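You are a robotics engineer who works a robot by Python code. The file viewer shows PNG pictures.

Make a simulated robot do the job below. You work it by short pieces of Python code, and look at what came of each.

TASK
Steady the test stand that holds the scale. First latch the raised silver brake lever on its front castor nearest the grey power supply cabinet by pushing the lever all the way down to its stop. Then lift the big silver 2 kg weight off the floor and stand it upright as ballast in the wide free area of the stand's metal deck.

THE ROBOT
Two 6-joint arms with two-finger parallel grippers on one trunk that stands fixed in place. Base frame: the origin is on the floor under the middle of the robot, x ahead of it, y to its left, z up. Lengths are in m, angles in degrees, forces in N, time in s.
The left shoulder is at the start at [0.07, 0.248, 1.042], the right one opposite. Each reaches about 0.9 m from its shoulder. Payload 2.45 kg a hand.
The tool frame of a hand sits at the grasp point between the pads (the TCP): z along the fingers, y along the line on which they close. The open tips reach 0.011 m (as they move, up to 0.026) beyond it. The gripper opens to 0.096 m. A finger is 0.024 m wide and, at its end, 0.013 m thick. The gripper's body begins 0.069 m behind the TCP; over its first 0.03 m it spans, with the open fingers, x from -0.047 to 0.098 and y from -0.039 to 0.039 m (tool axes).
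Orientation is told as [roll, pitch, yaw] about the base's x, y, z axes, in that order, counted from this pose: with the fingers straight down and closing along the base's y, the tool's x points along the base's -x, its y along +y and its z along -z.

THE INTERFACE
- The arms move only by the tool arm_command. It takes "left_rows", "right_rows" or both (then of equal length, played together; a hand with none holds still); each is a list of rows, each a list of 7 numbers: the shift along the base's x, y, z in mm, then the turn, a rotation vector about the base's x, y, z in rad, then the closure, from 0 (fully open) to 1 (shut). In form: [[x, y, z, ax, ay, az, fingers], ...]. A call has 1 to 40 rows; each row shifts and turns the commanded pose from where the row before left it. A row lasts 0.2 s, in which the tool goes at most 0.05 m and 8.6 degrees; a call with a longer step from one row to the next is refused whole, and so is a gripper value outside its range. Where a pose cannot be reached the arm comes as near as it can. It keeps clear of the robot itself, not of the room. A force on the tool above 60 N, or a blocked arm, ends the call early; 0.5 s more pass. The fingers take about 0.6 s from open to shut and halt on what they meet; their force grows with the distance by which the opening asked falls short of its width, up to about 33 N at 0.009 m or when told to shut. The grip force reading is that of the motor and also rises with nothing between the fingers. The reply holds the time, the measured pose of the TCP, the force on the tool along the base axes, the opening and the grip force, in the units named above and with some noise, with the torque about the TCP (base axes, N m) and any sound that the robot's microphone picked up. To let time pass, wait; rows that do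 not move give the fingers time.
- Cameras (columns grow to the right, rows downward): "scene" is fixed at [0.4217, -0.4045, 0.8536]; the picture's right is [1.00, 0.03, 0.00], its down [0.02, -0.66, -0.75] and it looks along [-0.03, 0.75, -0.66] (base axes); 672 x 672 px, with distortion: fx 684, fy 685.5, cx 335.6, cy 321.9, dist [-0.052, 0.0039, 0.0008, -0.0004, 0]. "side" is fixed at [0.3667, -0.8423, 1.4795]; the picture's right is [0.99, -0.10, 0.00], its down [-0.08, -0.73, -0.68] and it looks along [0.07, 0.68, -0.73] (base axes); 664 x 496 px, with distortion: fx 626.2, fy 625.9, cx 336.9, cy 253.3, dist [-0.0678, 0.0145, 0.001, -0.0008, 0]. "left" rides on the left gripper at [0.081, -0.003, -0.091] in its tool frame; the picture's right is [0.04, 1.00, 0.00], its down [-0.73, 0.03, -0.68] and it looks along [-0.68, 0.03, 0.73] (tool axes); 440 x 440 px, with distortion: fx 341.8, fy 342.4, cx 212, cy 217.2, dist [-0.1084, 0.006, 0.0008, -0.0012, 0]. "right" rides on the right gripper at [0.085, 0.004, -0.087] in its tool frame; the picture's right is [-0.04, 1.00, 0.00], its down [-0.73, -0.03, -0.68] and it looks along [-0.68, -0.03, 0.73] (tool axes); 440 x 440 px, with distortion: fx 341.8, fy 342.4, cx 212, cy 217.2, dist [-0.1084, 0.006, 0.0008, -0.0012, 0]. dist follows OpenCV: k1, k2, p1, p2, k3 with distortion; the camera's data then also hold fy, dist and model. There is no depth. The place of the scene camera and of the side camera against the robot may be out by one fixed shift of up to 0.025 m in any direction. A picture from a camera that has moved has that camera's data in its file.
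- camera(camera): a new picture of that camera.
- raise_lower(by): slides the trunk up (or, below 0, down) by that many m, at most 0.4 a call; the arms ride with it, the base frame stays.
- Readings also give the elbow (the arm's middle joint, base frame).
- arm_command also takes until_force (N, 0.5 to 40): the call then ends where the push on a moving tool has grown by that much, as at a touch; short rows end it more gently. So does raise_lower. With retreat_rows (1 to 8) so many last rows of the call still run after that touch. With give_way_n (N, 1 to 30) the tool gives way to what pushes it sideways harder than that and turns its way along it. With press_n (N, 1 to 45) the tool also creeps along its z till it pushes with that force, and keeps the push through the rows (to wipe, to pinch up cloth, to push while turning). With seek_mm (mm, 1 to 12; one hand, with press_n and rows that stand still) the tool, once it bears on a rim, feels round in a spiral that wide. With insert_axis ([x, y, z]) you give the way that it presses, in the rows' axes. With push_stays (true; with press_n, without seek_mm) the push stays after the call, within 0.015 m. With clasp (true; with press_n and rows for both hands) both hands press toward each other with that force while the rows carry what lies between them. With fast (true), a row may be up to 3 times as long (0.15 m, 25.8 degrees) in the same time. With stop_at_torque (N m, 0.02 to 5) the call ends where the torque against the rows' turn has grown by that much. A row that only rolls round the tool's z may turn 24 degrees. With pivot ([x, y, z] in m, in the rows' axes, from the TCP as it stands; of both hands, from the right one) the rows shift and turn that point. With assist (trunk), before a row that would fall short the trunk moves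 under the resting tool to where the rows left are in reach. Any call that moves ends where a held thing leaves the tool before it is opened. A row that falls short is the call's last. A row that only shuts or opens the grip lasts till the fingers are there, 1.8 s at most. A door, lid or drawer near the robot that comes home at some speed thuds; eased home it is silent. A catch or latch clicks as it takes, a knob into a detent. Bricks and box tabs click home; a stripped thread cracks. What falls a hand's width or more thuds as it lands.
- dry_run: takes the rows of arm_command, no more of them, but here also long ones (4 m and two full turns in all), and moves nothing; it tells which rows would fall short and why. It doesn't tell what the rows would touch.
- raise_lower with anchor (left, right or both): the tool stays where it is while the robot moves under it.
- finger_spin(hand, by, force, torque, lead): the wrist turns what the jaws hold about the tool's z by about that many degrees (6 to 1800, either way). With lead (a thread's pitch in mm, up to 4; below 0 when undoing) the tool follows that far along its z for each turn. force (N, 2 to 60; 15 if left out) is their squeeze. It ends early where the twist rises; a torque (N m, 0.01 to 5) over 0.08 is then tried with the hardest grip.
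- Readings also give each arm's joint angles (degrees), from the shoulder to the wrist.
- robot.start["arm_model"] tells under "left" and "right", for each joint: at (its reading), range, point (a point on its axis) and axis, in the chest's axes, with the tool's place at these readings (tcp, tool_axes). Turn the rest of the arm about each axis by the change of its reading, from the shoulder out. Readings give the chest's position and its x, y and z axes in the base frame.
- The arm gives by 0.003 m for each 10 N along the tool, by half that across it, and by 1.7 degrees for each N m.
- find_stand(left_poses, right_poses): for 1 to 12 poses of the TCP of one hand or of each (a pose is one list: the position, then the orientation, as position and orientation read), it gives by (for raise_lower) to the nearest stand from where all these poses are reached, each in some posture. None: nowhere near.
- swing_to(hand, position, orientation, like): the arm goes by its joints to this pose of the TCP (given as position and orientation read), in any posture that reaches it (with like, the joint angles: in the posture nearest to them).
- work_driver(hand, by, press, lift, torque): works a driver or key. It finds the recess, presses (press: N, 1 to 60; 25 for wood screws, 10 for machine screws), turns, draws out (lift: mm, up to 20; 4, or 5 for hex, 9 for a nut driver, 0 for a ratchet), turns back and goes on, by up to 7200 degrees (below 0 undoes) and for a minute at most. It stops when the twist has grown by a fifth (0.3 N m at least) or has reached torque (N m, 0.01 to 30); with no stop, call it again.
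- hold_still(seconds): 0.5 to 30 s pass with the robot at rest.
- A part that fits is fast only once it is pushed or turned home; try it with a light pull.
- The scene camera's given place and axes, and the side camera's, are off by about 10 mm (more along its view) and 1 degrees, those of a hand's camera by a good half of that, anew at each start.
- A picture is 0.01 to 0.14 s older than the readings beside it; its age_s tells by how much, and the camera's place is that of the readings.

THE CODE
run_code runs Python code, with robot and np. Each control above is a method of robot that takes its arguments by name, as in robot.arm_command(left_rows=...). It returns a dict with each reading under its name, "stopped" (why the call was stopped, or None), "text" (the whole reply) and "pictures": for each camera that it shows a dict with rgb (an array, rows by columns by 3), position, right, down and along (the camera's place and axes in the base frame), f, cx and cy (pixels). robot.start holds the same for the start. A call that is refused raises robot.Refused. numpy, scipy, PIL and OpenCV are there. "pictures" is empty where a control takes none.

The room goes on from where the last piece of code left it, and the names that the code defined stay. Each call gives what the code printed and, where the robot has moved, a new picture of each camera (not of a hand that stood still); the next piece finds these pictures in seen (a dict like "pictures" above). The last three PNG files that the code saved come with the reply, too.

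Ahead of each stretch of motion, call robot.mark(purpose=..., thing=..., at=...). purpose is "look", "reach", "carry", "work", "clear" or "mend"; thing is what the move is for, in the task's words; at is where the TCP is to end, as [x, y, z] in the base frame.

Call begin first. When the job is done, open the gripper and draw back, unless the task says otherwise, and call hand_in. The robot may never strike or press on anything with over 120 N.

Request:
begin()

```text
The code runs in /workdir/runs/start0.
clock: 0.0
left_position: [0.2819, 0.3699, 0.3781]
left_orientation: [-0.1, 0.1, 0.1]
left_ft_force: [-0.2, 0.0, 0.3]
left_wrist_torque: [0.0, -0.01, -0.01]
left_finger_gap: 0.0958
left_grip_force: 0.1
left_joint angles: [68.2, 18.4, 0.0, 94.2, -15.6, 26.0, -3.1]
left_elbow: [0.3881, 0.3677, 0.8814]
right_position: [0.5377, 0.0107, 0.4209]
right_orientation: [0.1, 0.1, 0.1]
right_ft_force: [0.9, 0.0, 0.9]
right_wrist_torque: [-0.01, -0.01, 0.03]
right_finger_gap: 0.0961
right_grip_force: 0.0
right_joint angles: [66.0, -23.6, 0.0, 35.6, -17.3, -33.3, 36.3]
right_elbow: [0.3712, -0.0955, 0.8746]
trunk travel left (down, up): [-0.526, 0.314]
chest position: [0.0045, 0.0034, 1.042]
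chest axes: [[1.0, -0.0002, -0.0037], [0.0002, 1.0, -0.0016], [0.0037, 0.0016, 1.0]]
at 0 s; pictures: scene, right, left, side
```

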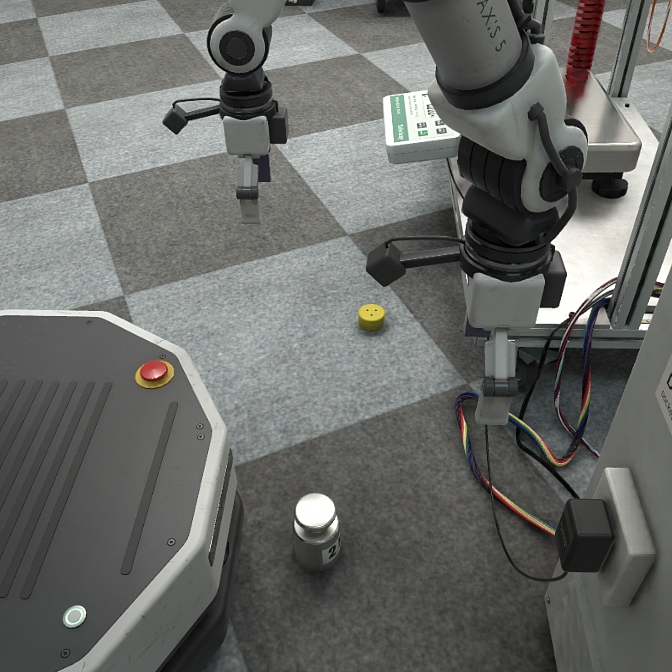

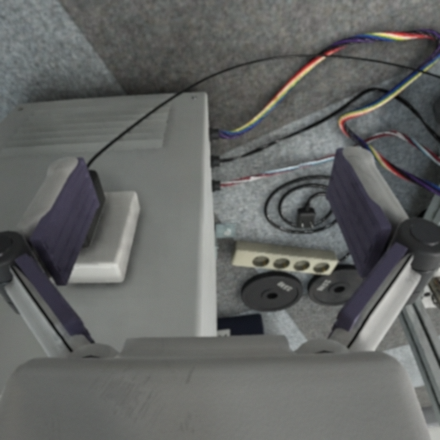

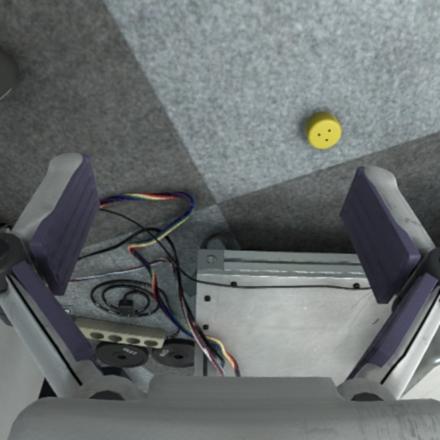

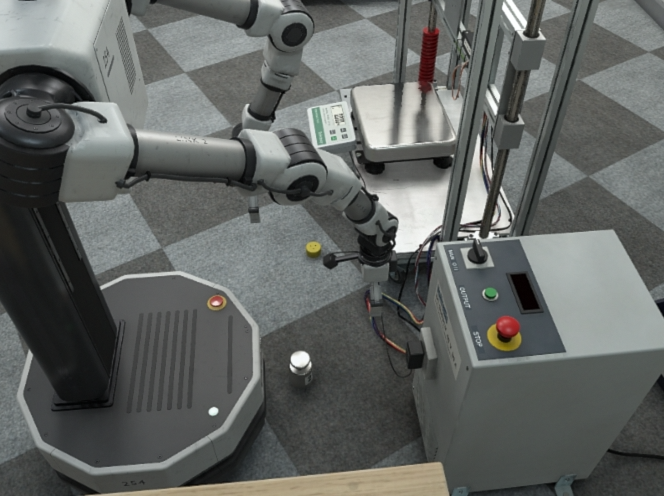

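```python
from PIL import Image
import cv2, json
print(robot.start.keys())
P=robot.start['pictures']
for k,p in P.items():
    print(k,{a:(b if a!='rgb' else b.shape) for a,b in p.items()})
print(robot.start['arm_model'])
def crop(p,box,s,name):
    im=Image.fromarray(p['rgb']).crop(box)
    im=im.resize((int(im.width*s),int(im.height*s)),Image.BICUBIC); im.save(name)
crop(P['scene'],(440,240,672,480),4,'a.png')
crop(P['side'],(330,160,500,330),6,'b.png')
crop(P['left'],(150,180,300,330),6,'c.png')
```

```text
dict_keys(['stopped', 'text', 'clock', 'left_position', 'left_orientation', 'left_ft_force', 'left_wrist_torque', 'left_finger_gap', 'left_grip_force', 'left_joint angles', 'left_elbow', 'right_position', 'right_orientation', 'right_ft_force', 'right_wrist_torque', 'right_finger_gap', 'right_grip_force', 'right_joint angles', 'right_elbow', 'trunk travel left (down, up)', 'chest position', 'chest axes', 'pictures', 'arm_model'])
scene {'position': array([ 0.4217, -0.4045,  0.8536]), 'right': array([0.9994, 0.0348, 0.    ]), 'down': array([ 0.023 , -0.6596, -0.7513]), 'along': array([-0.0262,  0.7508, -0.66  ]), 'f': 684.0, 'cx': 335.6, 'cy': 321.9, 'fy': 685.5, 'dist': array([-0.052 ,  0.0039,  0.0008, -0.0004,  0.    ]), 'model': 'radial', 'age_s': 0.062, 'rgb': (672, 672, 3)}
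right {'position': array([0.4531, 0.0159, 0.5088]), 'right': array([ 4.000e-02,  9.992e-01, -5.000e-04]), 'down': array([ 0.7352, -0.0291,  0.6772]), 'along': array([ 0.6767, -0.0275, -0.7357]), 'f': 341.8, 'cx': 212.0, 'cy': 217.2, 'fy': 342.4, 'dist': array([-0.1084,  0.006 ,  0.0008, -0.0012,  0.    ]), 'model': 'radial', 'age_s': 0.03, 'rgb': (440, 440, 3)}
left {'position': array([0.201 , 0.3661, 0.4695]), 'right': array([-0.0417,  0.9991, -0.0012]), 'down': array([0.7342, 0.0315, 0.6782]), 'along': array([ 0.6777,  0.0274, -0.7349]), 'f': 341.8, 'cx': 212.0, 'cy': 217.2, 'fy': 342.4, 'dist': array([-0.1084,  0.006 ,  0.0008, -0.0012,  0.    ]), 'model': 'radial', 'age_s': 0.053, 'rgb': (440, 440, 3)}
side {'position': array([ 0.3667, -0.8423,  1.4795]), 'right': array([ 0.9945, -0.1043,  0.    ]), 'down': array([-0.0764, -0.7284, -0.6809]), 'along': array([ 0.071 ,  0.6772, -0.7324]), 'f': 626.2, 'cx': 336.9, 'cy': 253.3, 'fy': 625.9, 'dist': array([-0.0678,  0.0145,  0.001 , -0.0008,  0.    ]), 'model': 'radial', 'age_s': 0.107, 'rgb': (496, 664, 3)}
{'left': {'at': [68.19, 18.43, 0.0, 94.18, -15.62, 25.96, -3.07], 'range': [[-66.0, 170.0], [-23.0, 147.0], [0.0, 0.0], [2.0, 144.0], [-164.0, 164.0], [-115.0, 115.0], [-172.0, 172.0]], 'point': [[0.0661, 0.1743, 0.0008], [0.0661, 0.2466, 0.0009], [0.1655, 0.2823, -0.0384], [0.3862, 0.3656, -0.1589], [0.3697, 0.3733, -0.2616], [0.2784, 0.3687, -0.4525], [0.2788, 0.3688, -0.5075]], 'axis': [[0.0, -1.0, -0.0016], [0.368, -0.0015, 0.9298], [0.0, 0.0, 0.0], [-0.2939, 0.9485, 0.1178], [0.4313, 0.0216, 0.902], [0.0535, -0.9986, -0.0016], [-0.0065, -0.002, 1.0]], 'slides': [False, False, False, False, False, False, False], 'tcp': [0.2797, 0.3691, -0.6591], 'tool_axes': [[-1.0, 0.0001, -0.0065], [0.0001, 1.0, 0.002], [0.0065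, 0.002, -1.0]]}, 'right': {'at': [66.0, -23.59, 0.0, 35.58, -17.25, -33.28, 36.31], 'range': [[-66.0, 170.0], [-23.0, 147.0], [0.0, 0.0], [2.0, 144.0], [-164.0, 164.0], [-115.0, 115.0], [-172.0, 172.0]], 'point': [[0.0661, -0.1776, 0.0002], [0.0661, -0.2499, 0.0001], [0.1606, -0.2047, -0.0415], [0.3687, -0.0992, -0.1669], [0.4386, -0.0595, -0.2334], [0.5332, 0.0097, -0.4096], [0.5336, 0.0098, -0.4646]], 'axis': [[0.0, -1.0, -0.0016], [-0.4033, 0.0014, -0.9151], [0.0, 0.0, 0.0], [-0.3662, 0.9162, 0.1628], [0.4473, 0.3268, -0.8325], [0.5917, -0.8061, 0.0015], [0.006, 0.0025, -1.0]], 'slides': [False, False, False, False, False, False, False], 'tcp': [0.5345, 0.0102, -0.6162], 'tool_axes': [[-1.0, 0.0006, -0.006], [0.0005, 1.0, 0.0025], [0.006, 0.0025, -1.0]]}}
at 0 s; pictures: a.png, b.png, c.png
```

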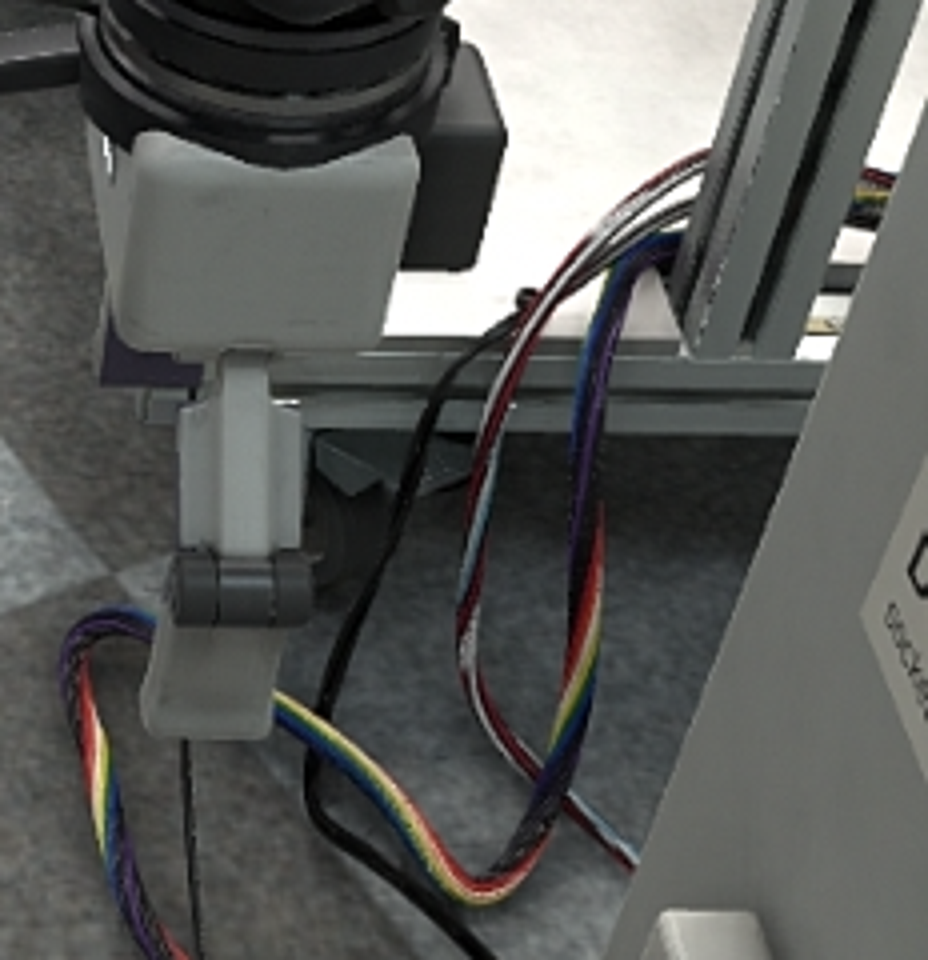

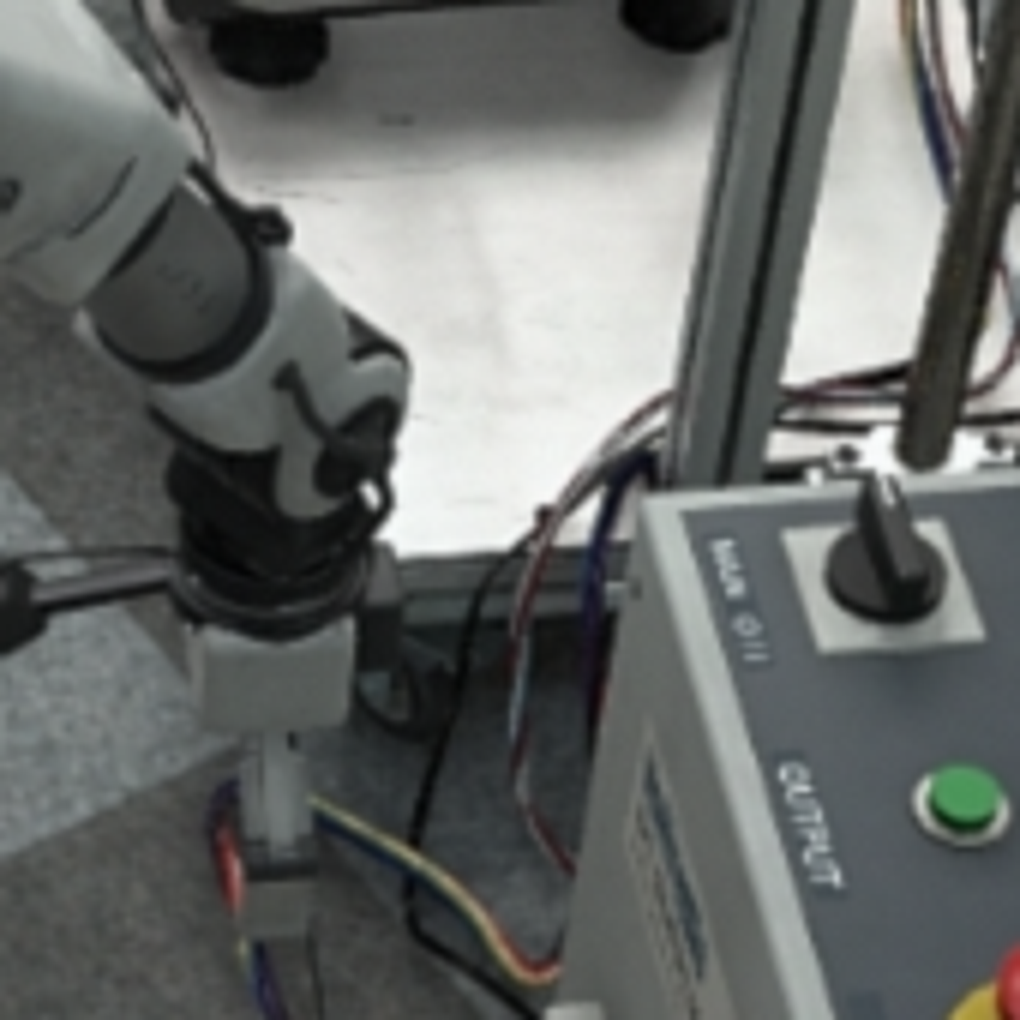

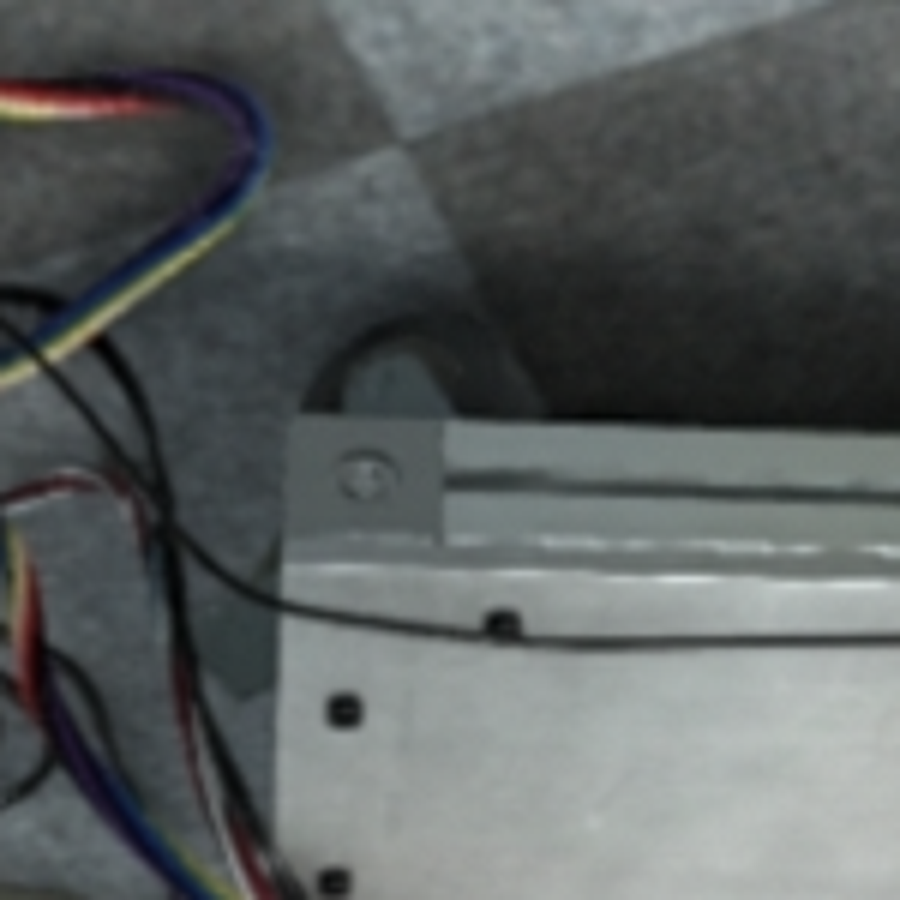

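```python
def K(p): return np.array([[p['f'],0,p['cx']],[0,p.get('fy',p['f']),p['cy']],[0,0,1]])
def ray(p,uv):
    n=cv2.undistortPoints(np.array([[uv]],float),K(p),np.array(p['dist'],float))[0,0]
    d=p['right']*n[0]+p['down']*n[1]+p['along']
    return np.array(p['position']),d/np.linalg.norm(d)
def onz(p,uv,z):
    o,d=ray(p,uv); return o+d*(z-o[2])/d[2]
def tri(*obs):
    A=np.zeros((3,3));b=np.zeros(3);R=[ray(p,uv) for p,uv in obs]
    for o,d in R:
        M=np.eye(3)-np.outer(d,d);A+=M;b+=M@o
    X=np.linalg.solve(A,b)
    return X.round(4),[round(float(np.linalg.norm(np.cross(X-o,d))),4) for o,d in R]
def proj(p,X):
    X=np.atleast_2d(np.array(X,float))-p['position']
    c=np.stack([X@p['right'],X@p['down'],X@p['along']],1)
    return cv2.projectPoints(c,np.zeros(3),np.zeros(3),K(p),np.array(p['dist'],float))[0][:,0]
sc,sd,L,R=P['scene'],P['side'],P['left'],P['right']
print('yellow',tri((sc,(371,312)),(sd,(313,246)),(L,(324.5,134))))
print('tile corner',tri((sc,(440+112/4,240+572/4)),(L,(150+402/6,180+143/6))), onz(sc,(440+112/4,240+572/4),0),onz(L,(150+402/6,180+143/6),0))
print('screw',tri((sc,(440+528/4,240+298/4)),(sd,(330+545/6,160+515/6)),(L,(150+335/6,180+883/6))))
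print('weight top',tri((sc,(315.5,511)),(sd,(301,358.5))))
def bright(p,box,s,name,g=0.6):
    a=(255*(p['rgb']/255.)**g).astype(np.uint8)
    im=Image.fromarray(a).crop(box)
    im=im.resize((int(im.width*s),int(im.height*s)),Image.BICUBIC); im.save(name)
def avg(cam,n=6):
    ps=[robot.camera(camera=cam)['pictures'][cam] for i in range(n)]
    p=dict(ps[-1]); p['rgb']=np.mean([q['rgb'].astype(float) for q in ps],0).round().astype(np.uint8); return p
sc=avg('scene');sd=avg('side');L=avg('left');R=avg('right')
bright(sc,(490,310,590,410),9,'a.png')
bright(R,(300,120,440,440),3,'b.png')
bright(L,(160,220,260,320),9,'c.png')
```

```text
yellow (array([0.441 , 0.5415, 0.0341]), [0.0161, 0.0086, 0.0075])
tile corner (array([0.6096, 0.3969, 0.0065]), [0.0123, 0.0123]) [0.62102413 0.41569835 0.        ] [0.60083172 0.39125306 0.        ]
screw (array([0.7435, 0.3795, 0.1729]), [0.0156, 0.0085, 0.0073])
weight top (array([ 0.3679,  0.2182, -0.1112]), [0.0065, 0.0065])
at 0 s; pictures: a.png, b.png, c.png
```

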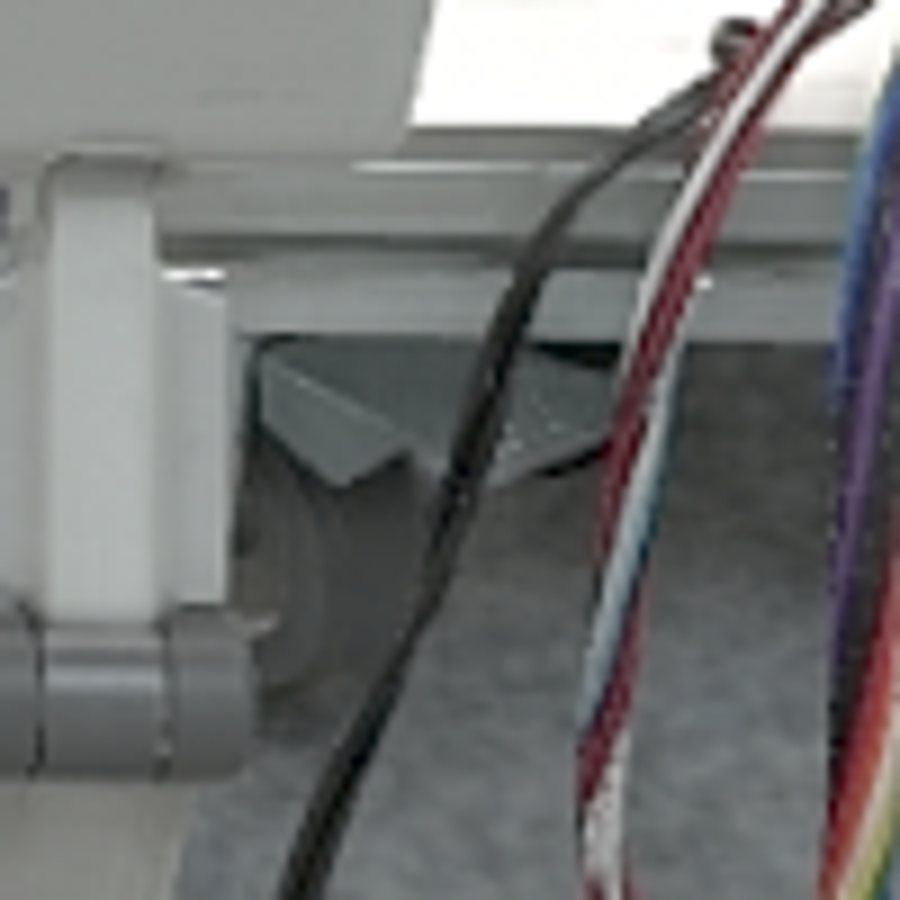

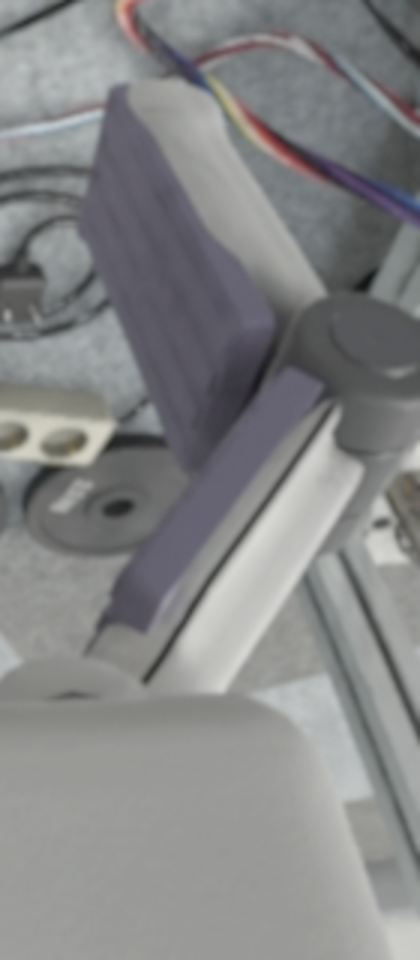

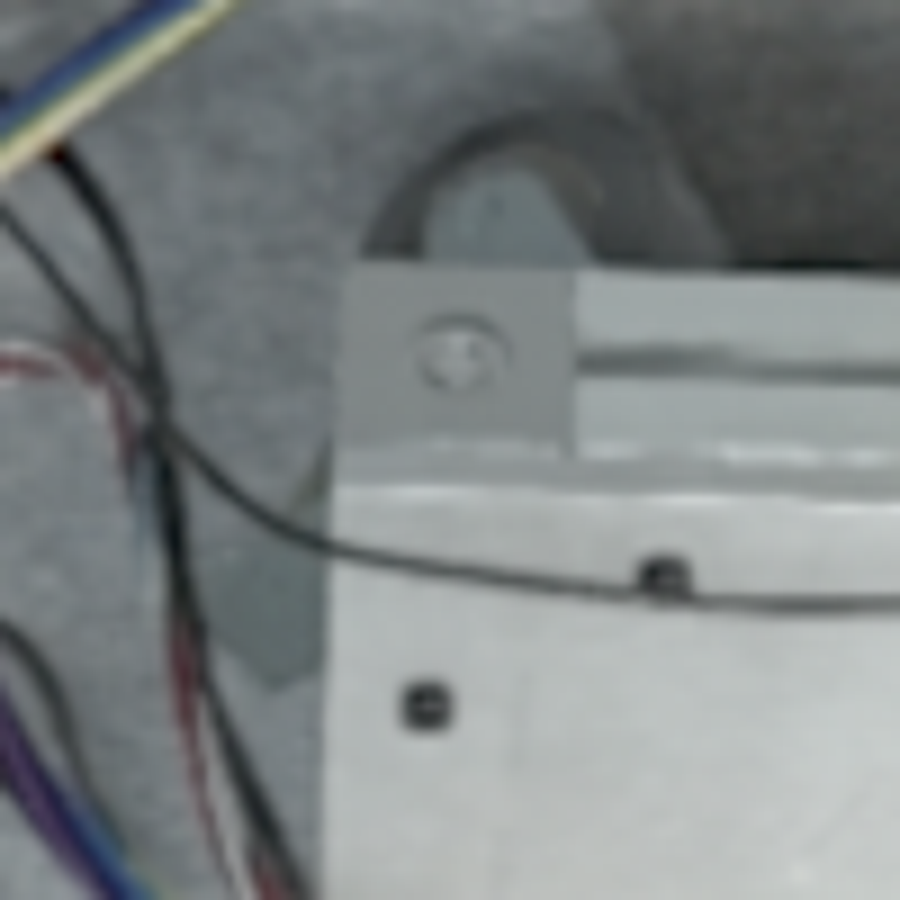

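```python
bright(sd,(200,60,560,420),3.5,'a.png',0.8)
bright(sc,(0,0,672,672),2,'b.png',0.8)
bright(L,(0,0,440,440),3,'c.png',0.8)
for p in (sc,sd):
    for T in (robot.start['left_position'],robot.start['right_position']):
        T=np.array(T); print(proj(p,[T+[0,-0.048-0.0065,-0.011],T+[0,0.048+.0065,-0.011]]).round(1).tolist())
```

```text
[[245.1, 232.9], [255.7, 188.8]]
[[491.7, 441.4], [476.1, 349.8]]
[[256.4, 222.2], [255.7, 193.8]]
[[377.5, 315.8], [370.4, 277.4]]
at 0 s; pictures: a.png, b.png, c.png
```

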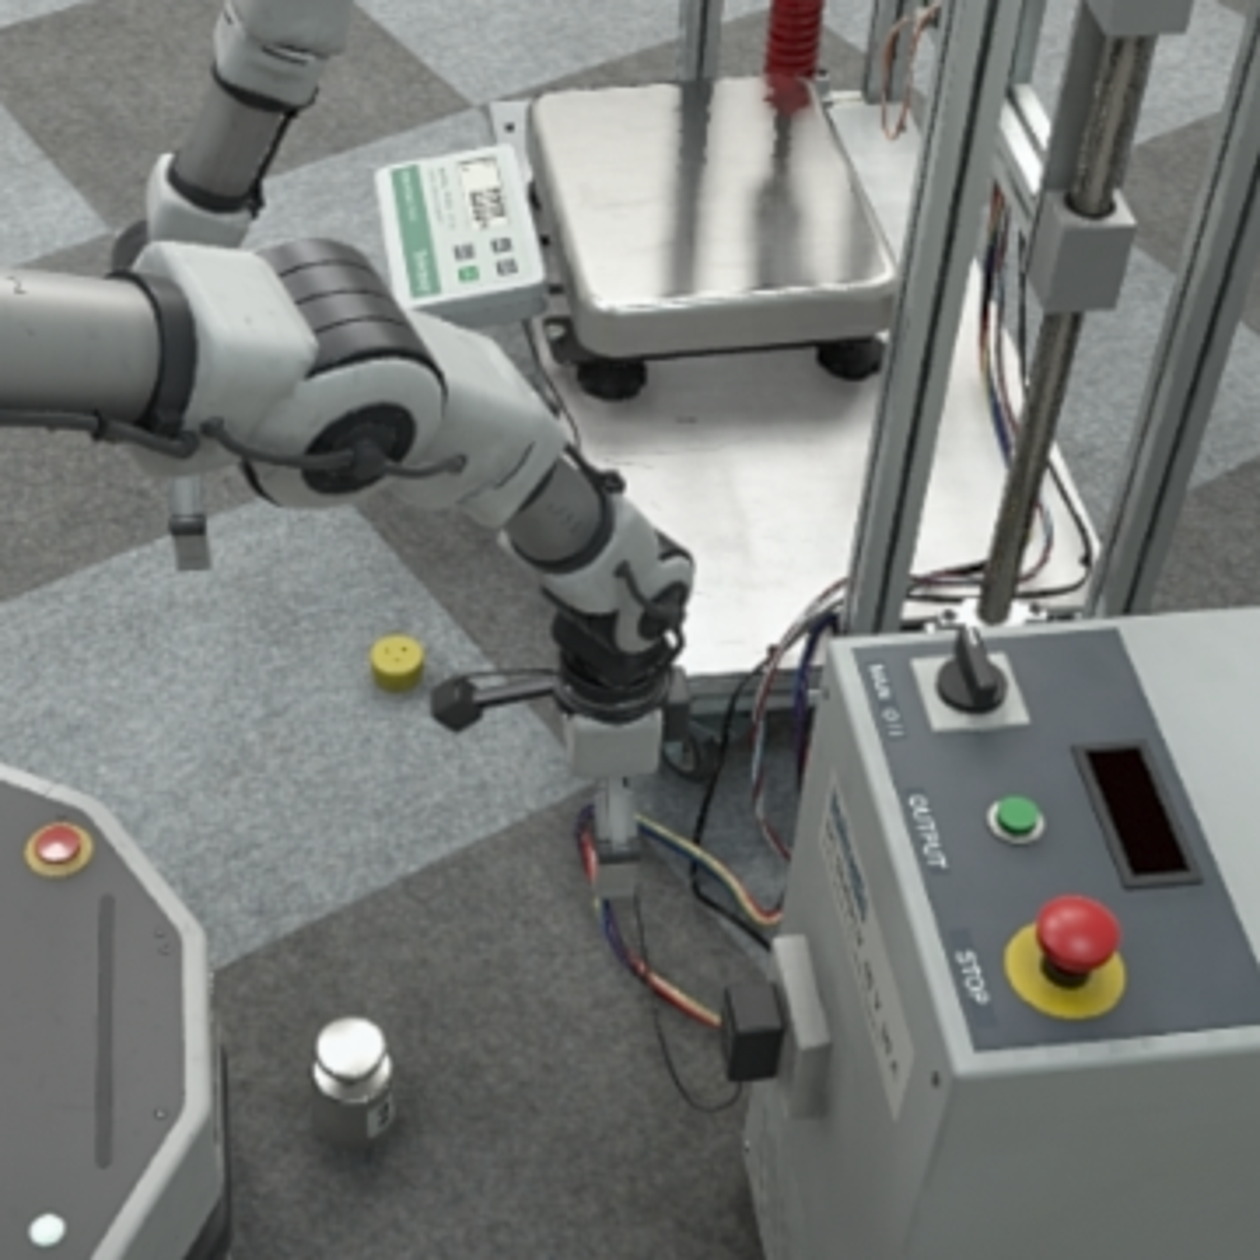

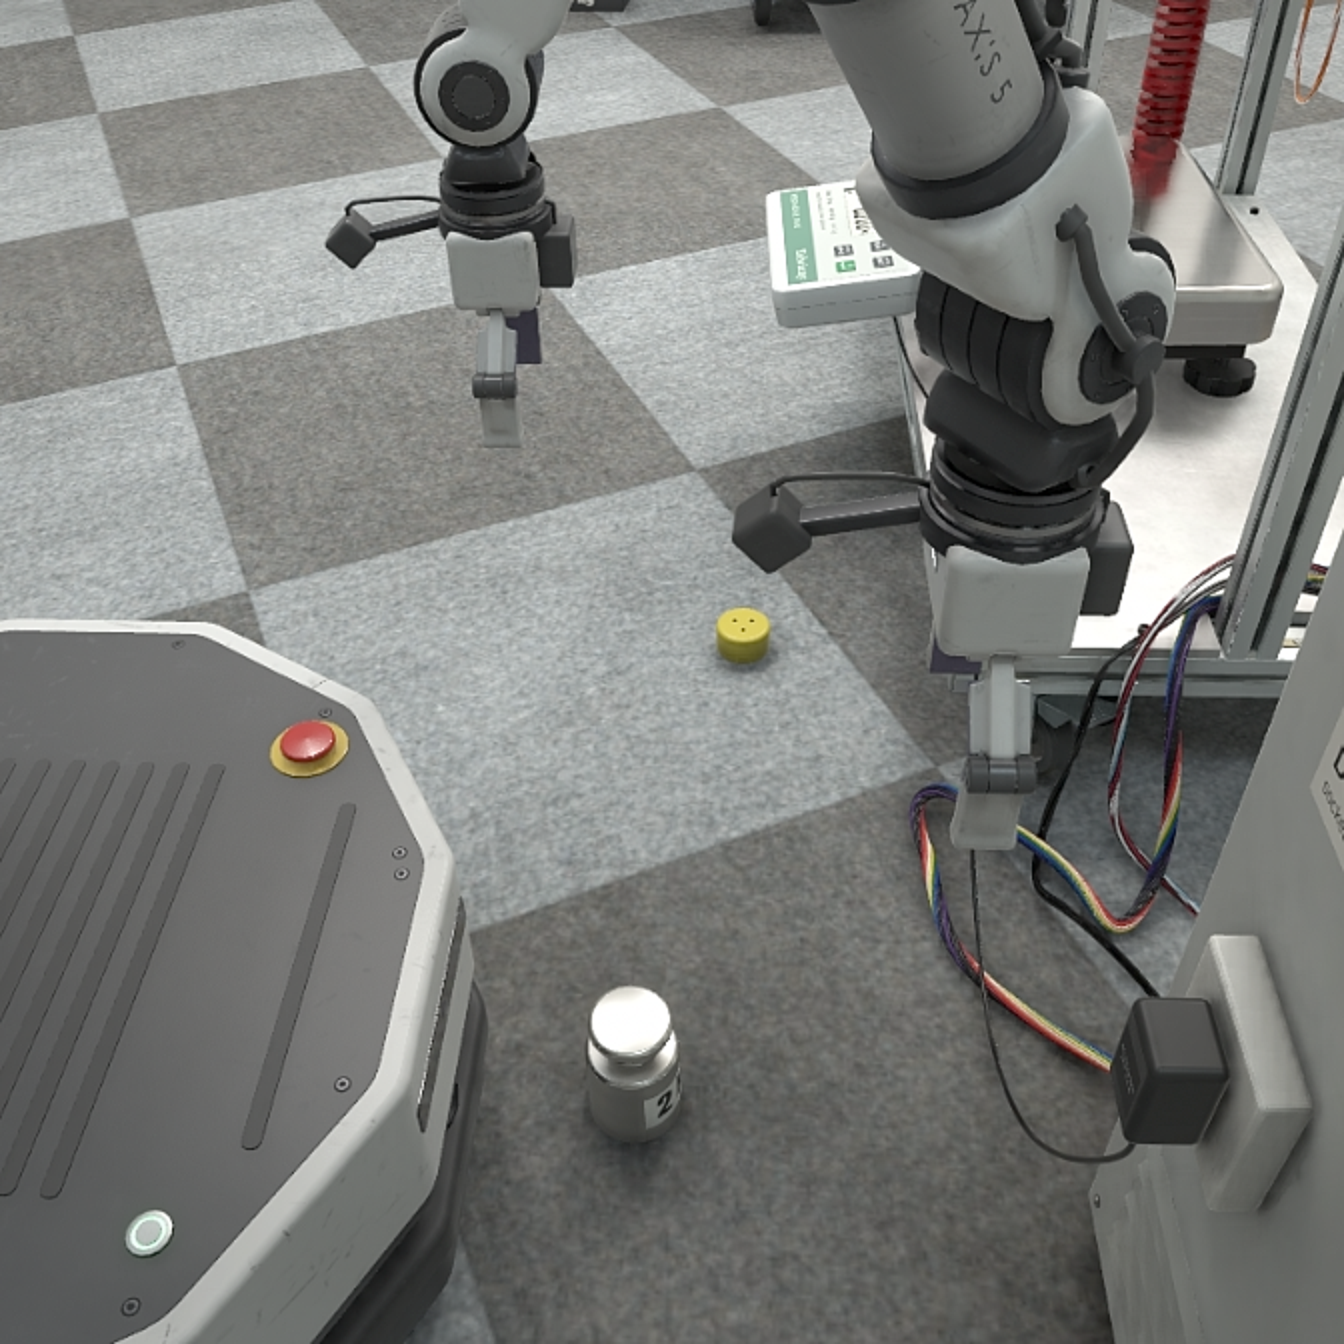

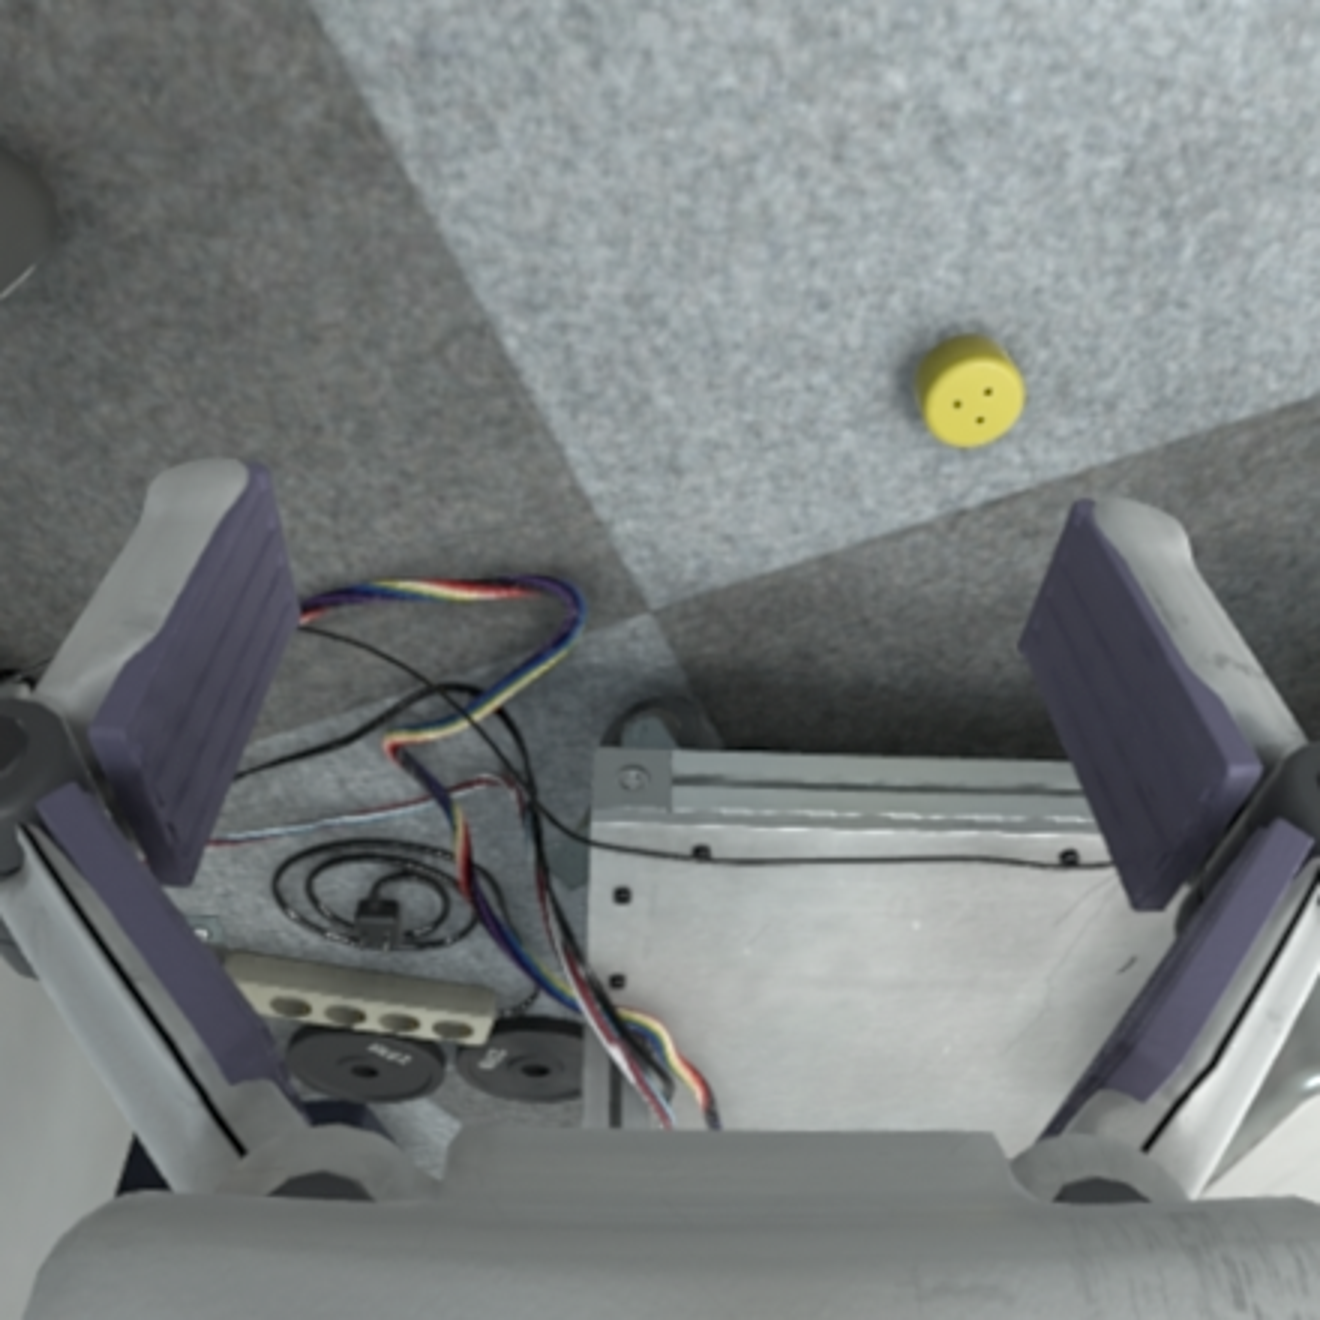

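```python
bright(sd,(0,0,664,496),2.2,'a.png',0.8)
bright(R,(0,0,440,440),3,'b.png',0.8)
bright(sc,(275,480,365,585),9,'c.png',0.9)
```

```text
at 0 s; pictures: a.png, b.png, c.png
```

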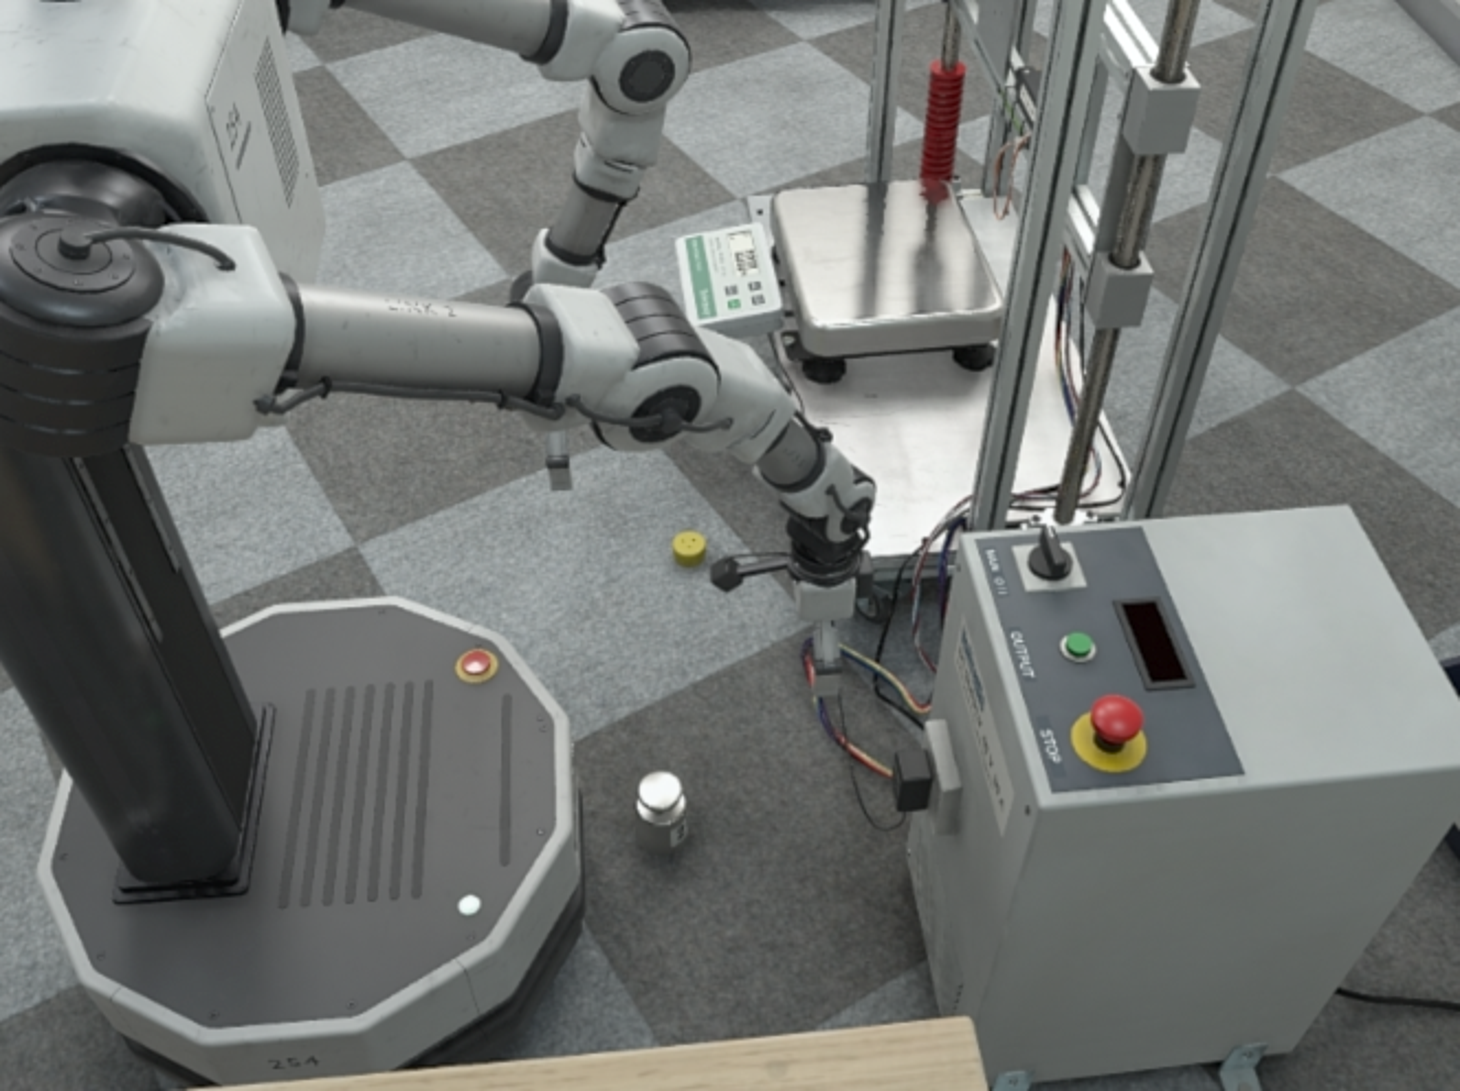

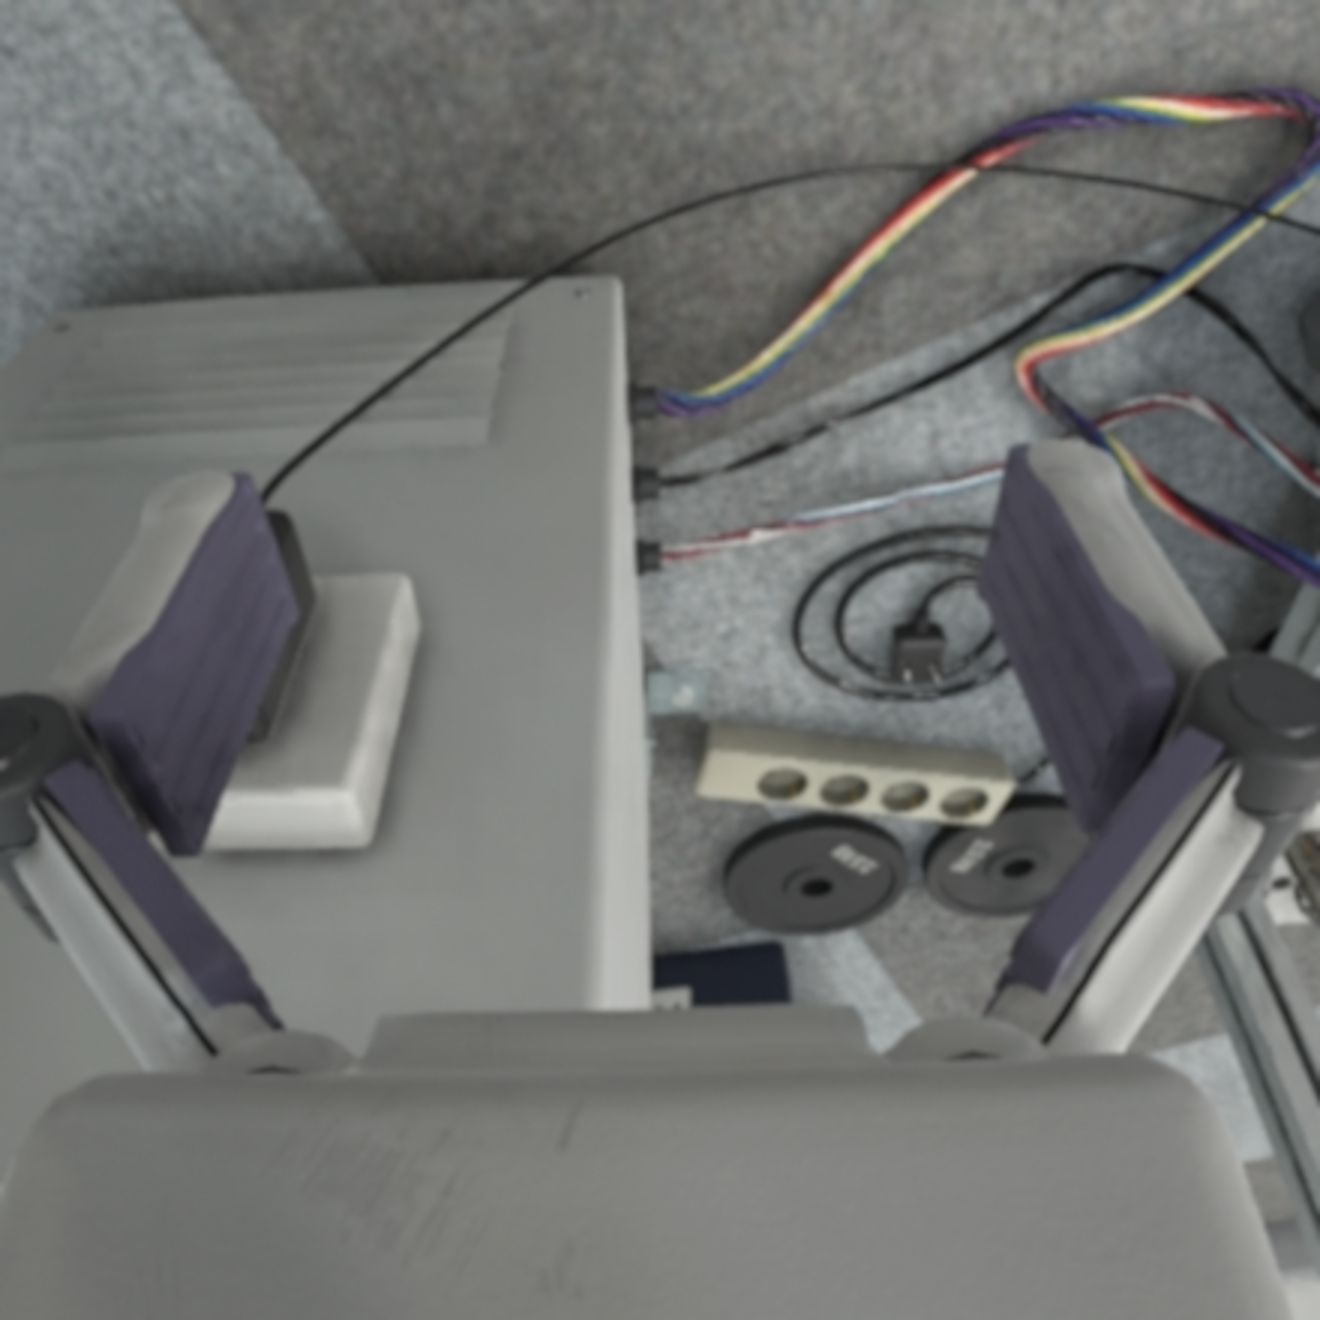

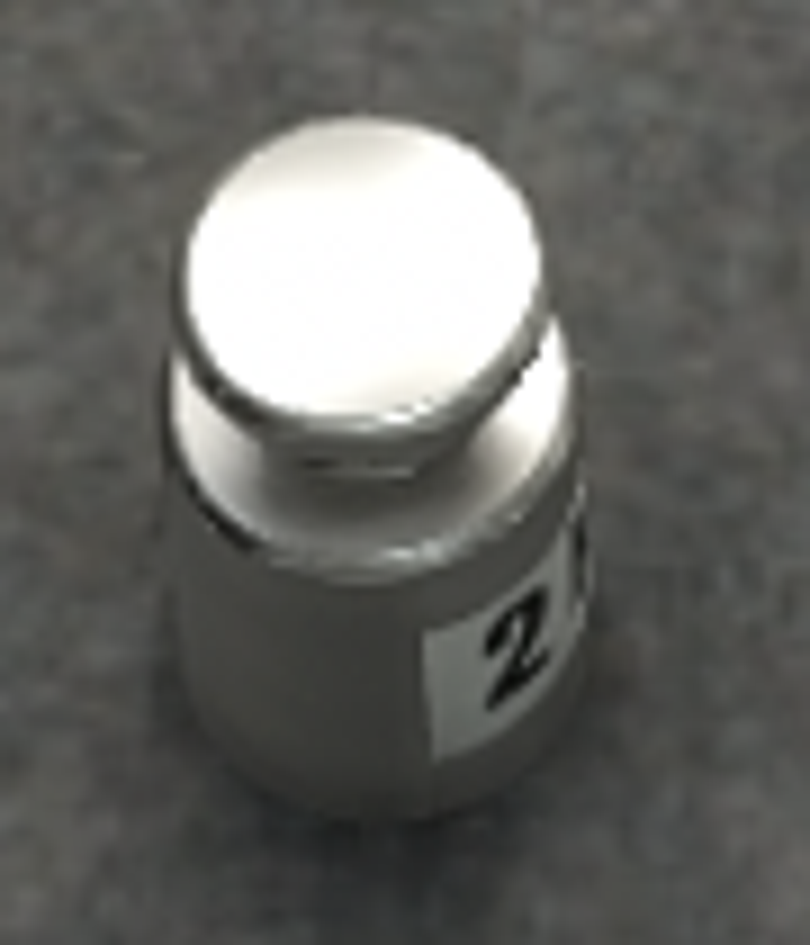

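```python
from scipy.optimize import least_squares
from scipy.spatial.transform import Rotation as Rot
def px(x,y,s,o=(0,0)): return (o[0]+x/s-0.5,o[1]+y/s-0.5)
views={'sc':(sc,'scene'),'sd':(sd,'side'),'L':(L,'left'),'R':(R,'right')}
camnames=['scene','side','left','right']
def corr(p,c):
    # c: 6 values in camera frame: shift, rotvec
    M=np.stack([p['right'],p['down'],p['along']],1)
    U,_,Vt=np.linalg.svd(M);M=U@Vt
    q=dict(p); q['position']=np.array(p['position'])+M@c[:3]
    M2=M@Rot.from_rotvec(c[3:]).as_matrix()
    q['right'],q['down'],q['along']=M2.T
    return q
A0=onz(sc,px(935,765,2),0);A1=onz(sc,px(696,471,2),0)
print(A0,A1,np.linalg.norm(A1-A0))
th0=np.arctan2(*(A1-A0)[[1,0]])-np.pi/2
tiles=[]
for v,s,l in (('sc',2,[(935,765),(696,471),(249,592),(177,365),(131,217),(99,112),(75,35),(364,66),(720,107),(612,27)]),
              ('sd',2.2,[(358,546),(408,159),(327,64),(805,40),(1293,389),(1278,177),(1426,114),(738,197)]),('L',3,[(652,611)])):
    for x,y in l:
        uv=px(x,y,s);X=onz(views[v][0],uv,0)-A0
        ij=Rot.from_euler('z',-th0).apply(X)[:2]/0.5
        print(v,ij.round(2)); tiles.append((v,uv,ij.round()))
pts={
 'yel':[('sc',px(743,624,2)),('sd',px(397,652,3.5,(200,60))),('L',px(975,405,3))],
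 'screw':[('sc',px(735,35,9,(490,310))),('sd',px(545,515,6,(330,160))),('L',px(617,983,3))],
 'wtop':[('sc',px(364,268,9,(275,480))),('sd',px(351,1047,3.5,(200,60)))],
 'estop':[('sc',px(307,740,2)),('sd',px(58,843,3.5,(200,60)))],
 'led':[('sc',px(149,1233,2)),('sd',px(47,1229,3.5,(200,60)))],
 'green':[('sc',px(846,266,2)),('sd',px(468,273,3.5,(200,60)))],
 'disc1':[('L',px(367,1071,3)),('R',px(816,886,3))],
 'disc2':[('L',px(536,1070,3)),('R',px(1018,867,3))],
 'sock1':[('L',px(290,1007,3)),('R',px(782,783,3))],
 'sock4':[('L',px(453,1028,3)),('R',px(963,801,3))],
 'cabscrew':[('sc',px(1097,1199,2)),('R',px(582,293,3)),('sd',px(747,1146,3.5,(200,60)))],
 'bs1':[('sc',px(342,1083,2)),('sd',px(160,1113,3.5,(200,60)))],
}
TL=np.array(robot.start['left_position']);TR=np.array(robot.start['right_position'])
known=[('sc',px(502,446,2),TL+[0,-0.059,-0.011],2),('sc',px(982,849,2),TR+[0,-0.059,-0.011],2.5),
 ('sd',px(192,570,3.5,(200,60)),TL+[0,-0.059,-0.011],1.2),('sd',px(616,897,3.5,(200,60)),TR+[0,-0.059,-0.011],1.2),
 ('sc',px(541,362,2),TL+[0.012,0.048,-0.011],1.5),('sc',px(931,672,2),TR+[-0.012,0.048,-0.011],1.5),
 ('L',px(268,465,3),TL+[-0.012,-0.048,-0.011],4),('L',px(302,622,3),TL+[0.012,-0.048,-0.011],4),
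 ('L',px(1078,500,3),TL+[-0.012,0.048,-0.011],4),('L',px(1019,645,3),TL+[0.012,0.048,-0.011],4),
 ('R',px(250,474,3),TR+[-0.012,-0.048,-0.011],4),('R',px(300,612,3),TR+[0.012,-0.048,-0.011],4),
 ('R',px(1012,445,3),TR+[-0.012,0.048,-0.011],4),('R',px(980,590,3),TR+[0.012,0.048,-0.011],4)]
def BA(verbose=True):
    names=list(pts)
    x0=np.r_[np.zeros(24),A0[:2],th0,0.5,np.concatenate([tri(*[(views[v][0],uv) for v,uv in pts[n]])[0] for n in names])]
    def res(x,show=False):
        C={n:x[6*i:6*i+6] for i,n in enumerate(camnames)}
        V={v:corr(p,C[n]) for v,(p,n) in views.items()}
        r=[]
        for n in camnames:
            s=(0.012,np.radians(0.8)) if n in('scene','side') else (0.004,np.radians(0.5))
            r+=list(C[n][:3]/s[0])+list(C[n][3:]/s[1])
        ox,oy,th,T=x[24:28]
        for v,uv,ij in tiles:
            X=Rot.from_euler('z',th).apply([ij[0]*T,ij[1]*T,0])+[ox,oy,0]
            e=proj(V[v],X)[0]-uv;r+=list(e/0.7)
            if show and np.abs(e).max()>1: print('tile',v,ij,e.round(1))
        for v,uv,X,s in known:
            e=proj(V[v],X)[0]-uv;r+=list(e/s)
            if show: print('known',v,e.round(1))
        for i,n in enumerate(names):
            X=x[28+3*i:31+3*i];es=[]
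            for v,uv in pts[n]:
                e=proj(V[v],X)[0]-uv;r+=list(e/0.7);es.append(e.round(1).tolist())
            if show: print(n,X.round(4),es)
        if show is not False: return C,V
        return np.array(r)
    s=least_squares(res,x0,loss='soft_l1',f_scale=2,x_scale=0.01)
    C,V=res(s.x,True if verbose else 0)
    for n in C: print(n,(C[n][:3]*1000).round(1),np.degrees(C[n][3:]).round(2))
    print(s.x[24:28])
    return C,V
C,V=BA()
```

```text
[0.61955489 0.41801811 0.        ] [0.40400249 0.85798739 0.        ] 0.4899344933194089
sc [0. 0.]
sc [-0.    0.98]
sc [-0.99  0.96]
sc [-0.98  1.94]
sc [-0.97  2.9 ]
sc [-0.96  3.87]
sc [-0.96  4.82]
sc [-0.    3.92]
sc [1.02 2.98]
sc [1.01 3.96]
sd [-1.04  0.94]
sd [-0.07  2.89]
sd [-0.07  3.86]
sd [1.87 2.89]
sd [ 1.88 -0.03]
sd [2.85 0.92]
sd [3.82 0.95]
sd [0.91 1.93]
L [-0.06 -0.03]
tile sc [-0.  4.] [2.2 0. ]
tile sd [3. 1.] [-1.7 -0.8]
known sc [-0.4  0.5]
known sc [ 1.6 -0.3]
known sd [ 0.1 -0.3]
known sd [-0.1  0.2]
known sc [-0.7 -0.1]
known sc [0.1 0.1]
known L [0.3 0.4]
known L [ 0.6 -0.6]
known L [-1.7 -0.3]
known L [-0.8  0.2]
known R [-0.6 -0.4]
known R [-1.   1.5]
known R [1.  0.3]
known R [0.2 1.7]
yel [0.44   0.5352 0.0288] [[0.0, -0.2], [0.1, 0.3], [-0.0, -0.1]]
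screw [0.7418 0.3733 0.1691] [[-0.0, 0.3], [-0.2, -0.2], [0.1, 0.2]]
wtop [0.3708 0.0674 0.0994] [[0.0, 0.1], [-0.0, -0.2]]
estop [0.1748 0.15   0.2621] [[0.0, -0.1], [-0.1, 0.2]]
led [ 0.1754 -0.1539  0.2576] [[-0.0, -0.1], [0.2, 0.3]]
green [0.5331 0.7985 0.2539] [[-0.3, 0.0], [0.5, -0.0]]
disc1 [1.1896 0.1358 0.0253] [[-0.1, -0.2], [0.1, 0.1]]
disc2 [1.1714 0.304  0.0261] [[-0.0, -0.1], [0.0, 0.1]]
sock1 [1.0308 0.0956 0.043 ] [[0.1, 0.1], [-0.1, -0.1]]
sock4 [1.0637 0.2342 0.0391] [[0.0, 0.0], [-0.0, -0.0]]
cabscrew [ 0.6576 -0.0195  0.0521] [[0.1, -0.1], [-0.0, -0.1], [-0.1, 0.1]]
bs1 [ 0.2447 -0.0729  0.2527] [[0.0, 0.0], [-0.0, -0.1]]
scene [10.9 13.4 -8.5] [-0.27 -1.14  0.46]
side [ 3.7  6.8 -0.1] [ 0.14  0.06 -0.12]
left [-3.4  1.2  2.4] [-0.18 -0.06 -0.18]
right [-1.1 10.1 -3.8] [-0.27  0.02  0.07]
[0.60366278 0.38682088 0.45881535 0.48783801]
at 0 s; pictures: none, as the robot has not moved
```

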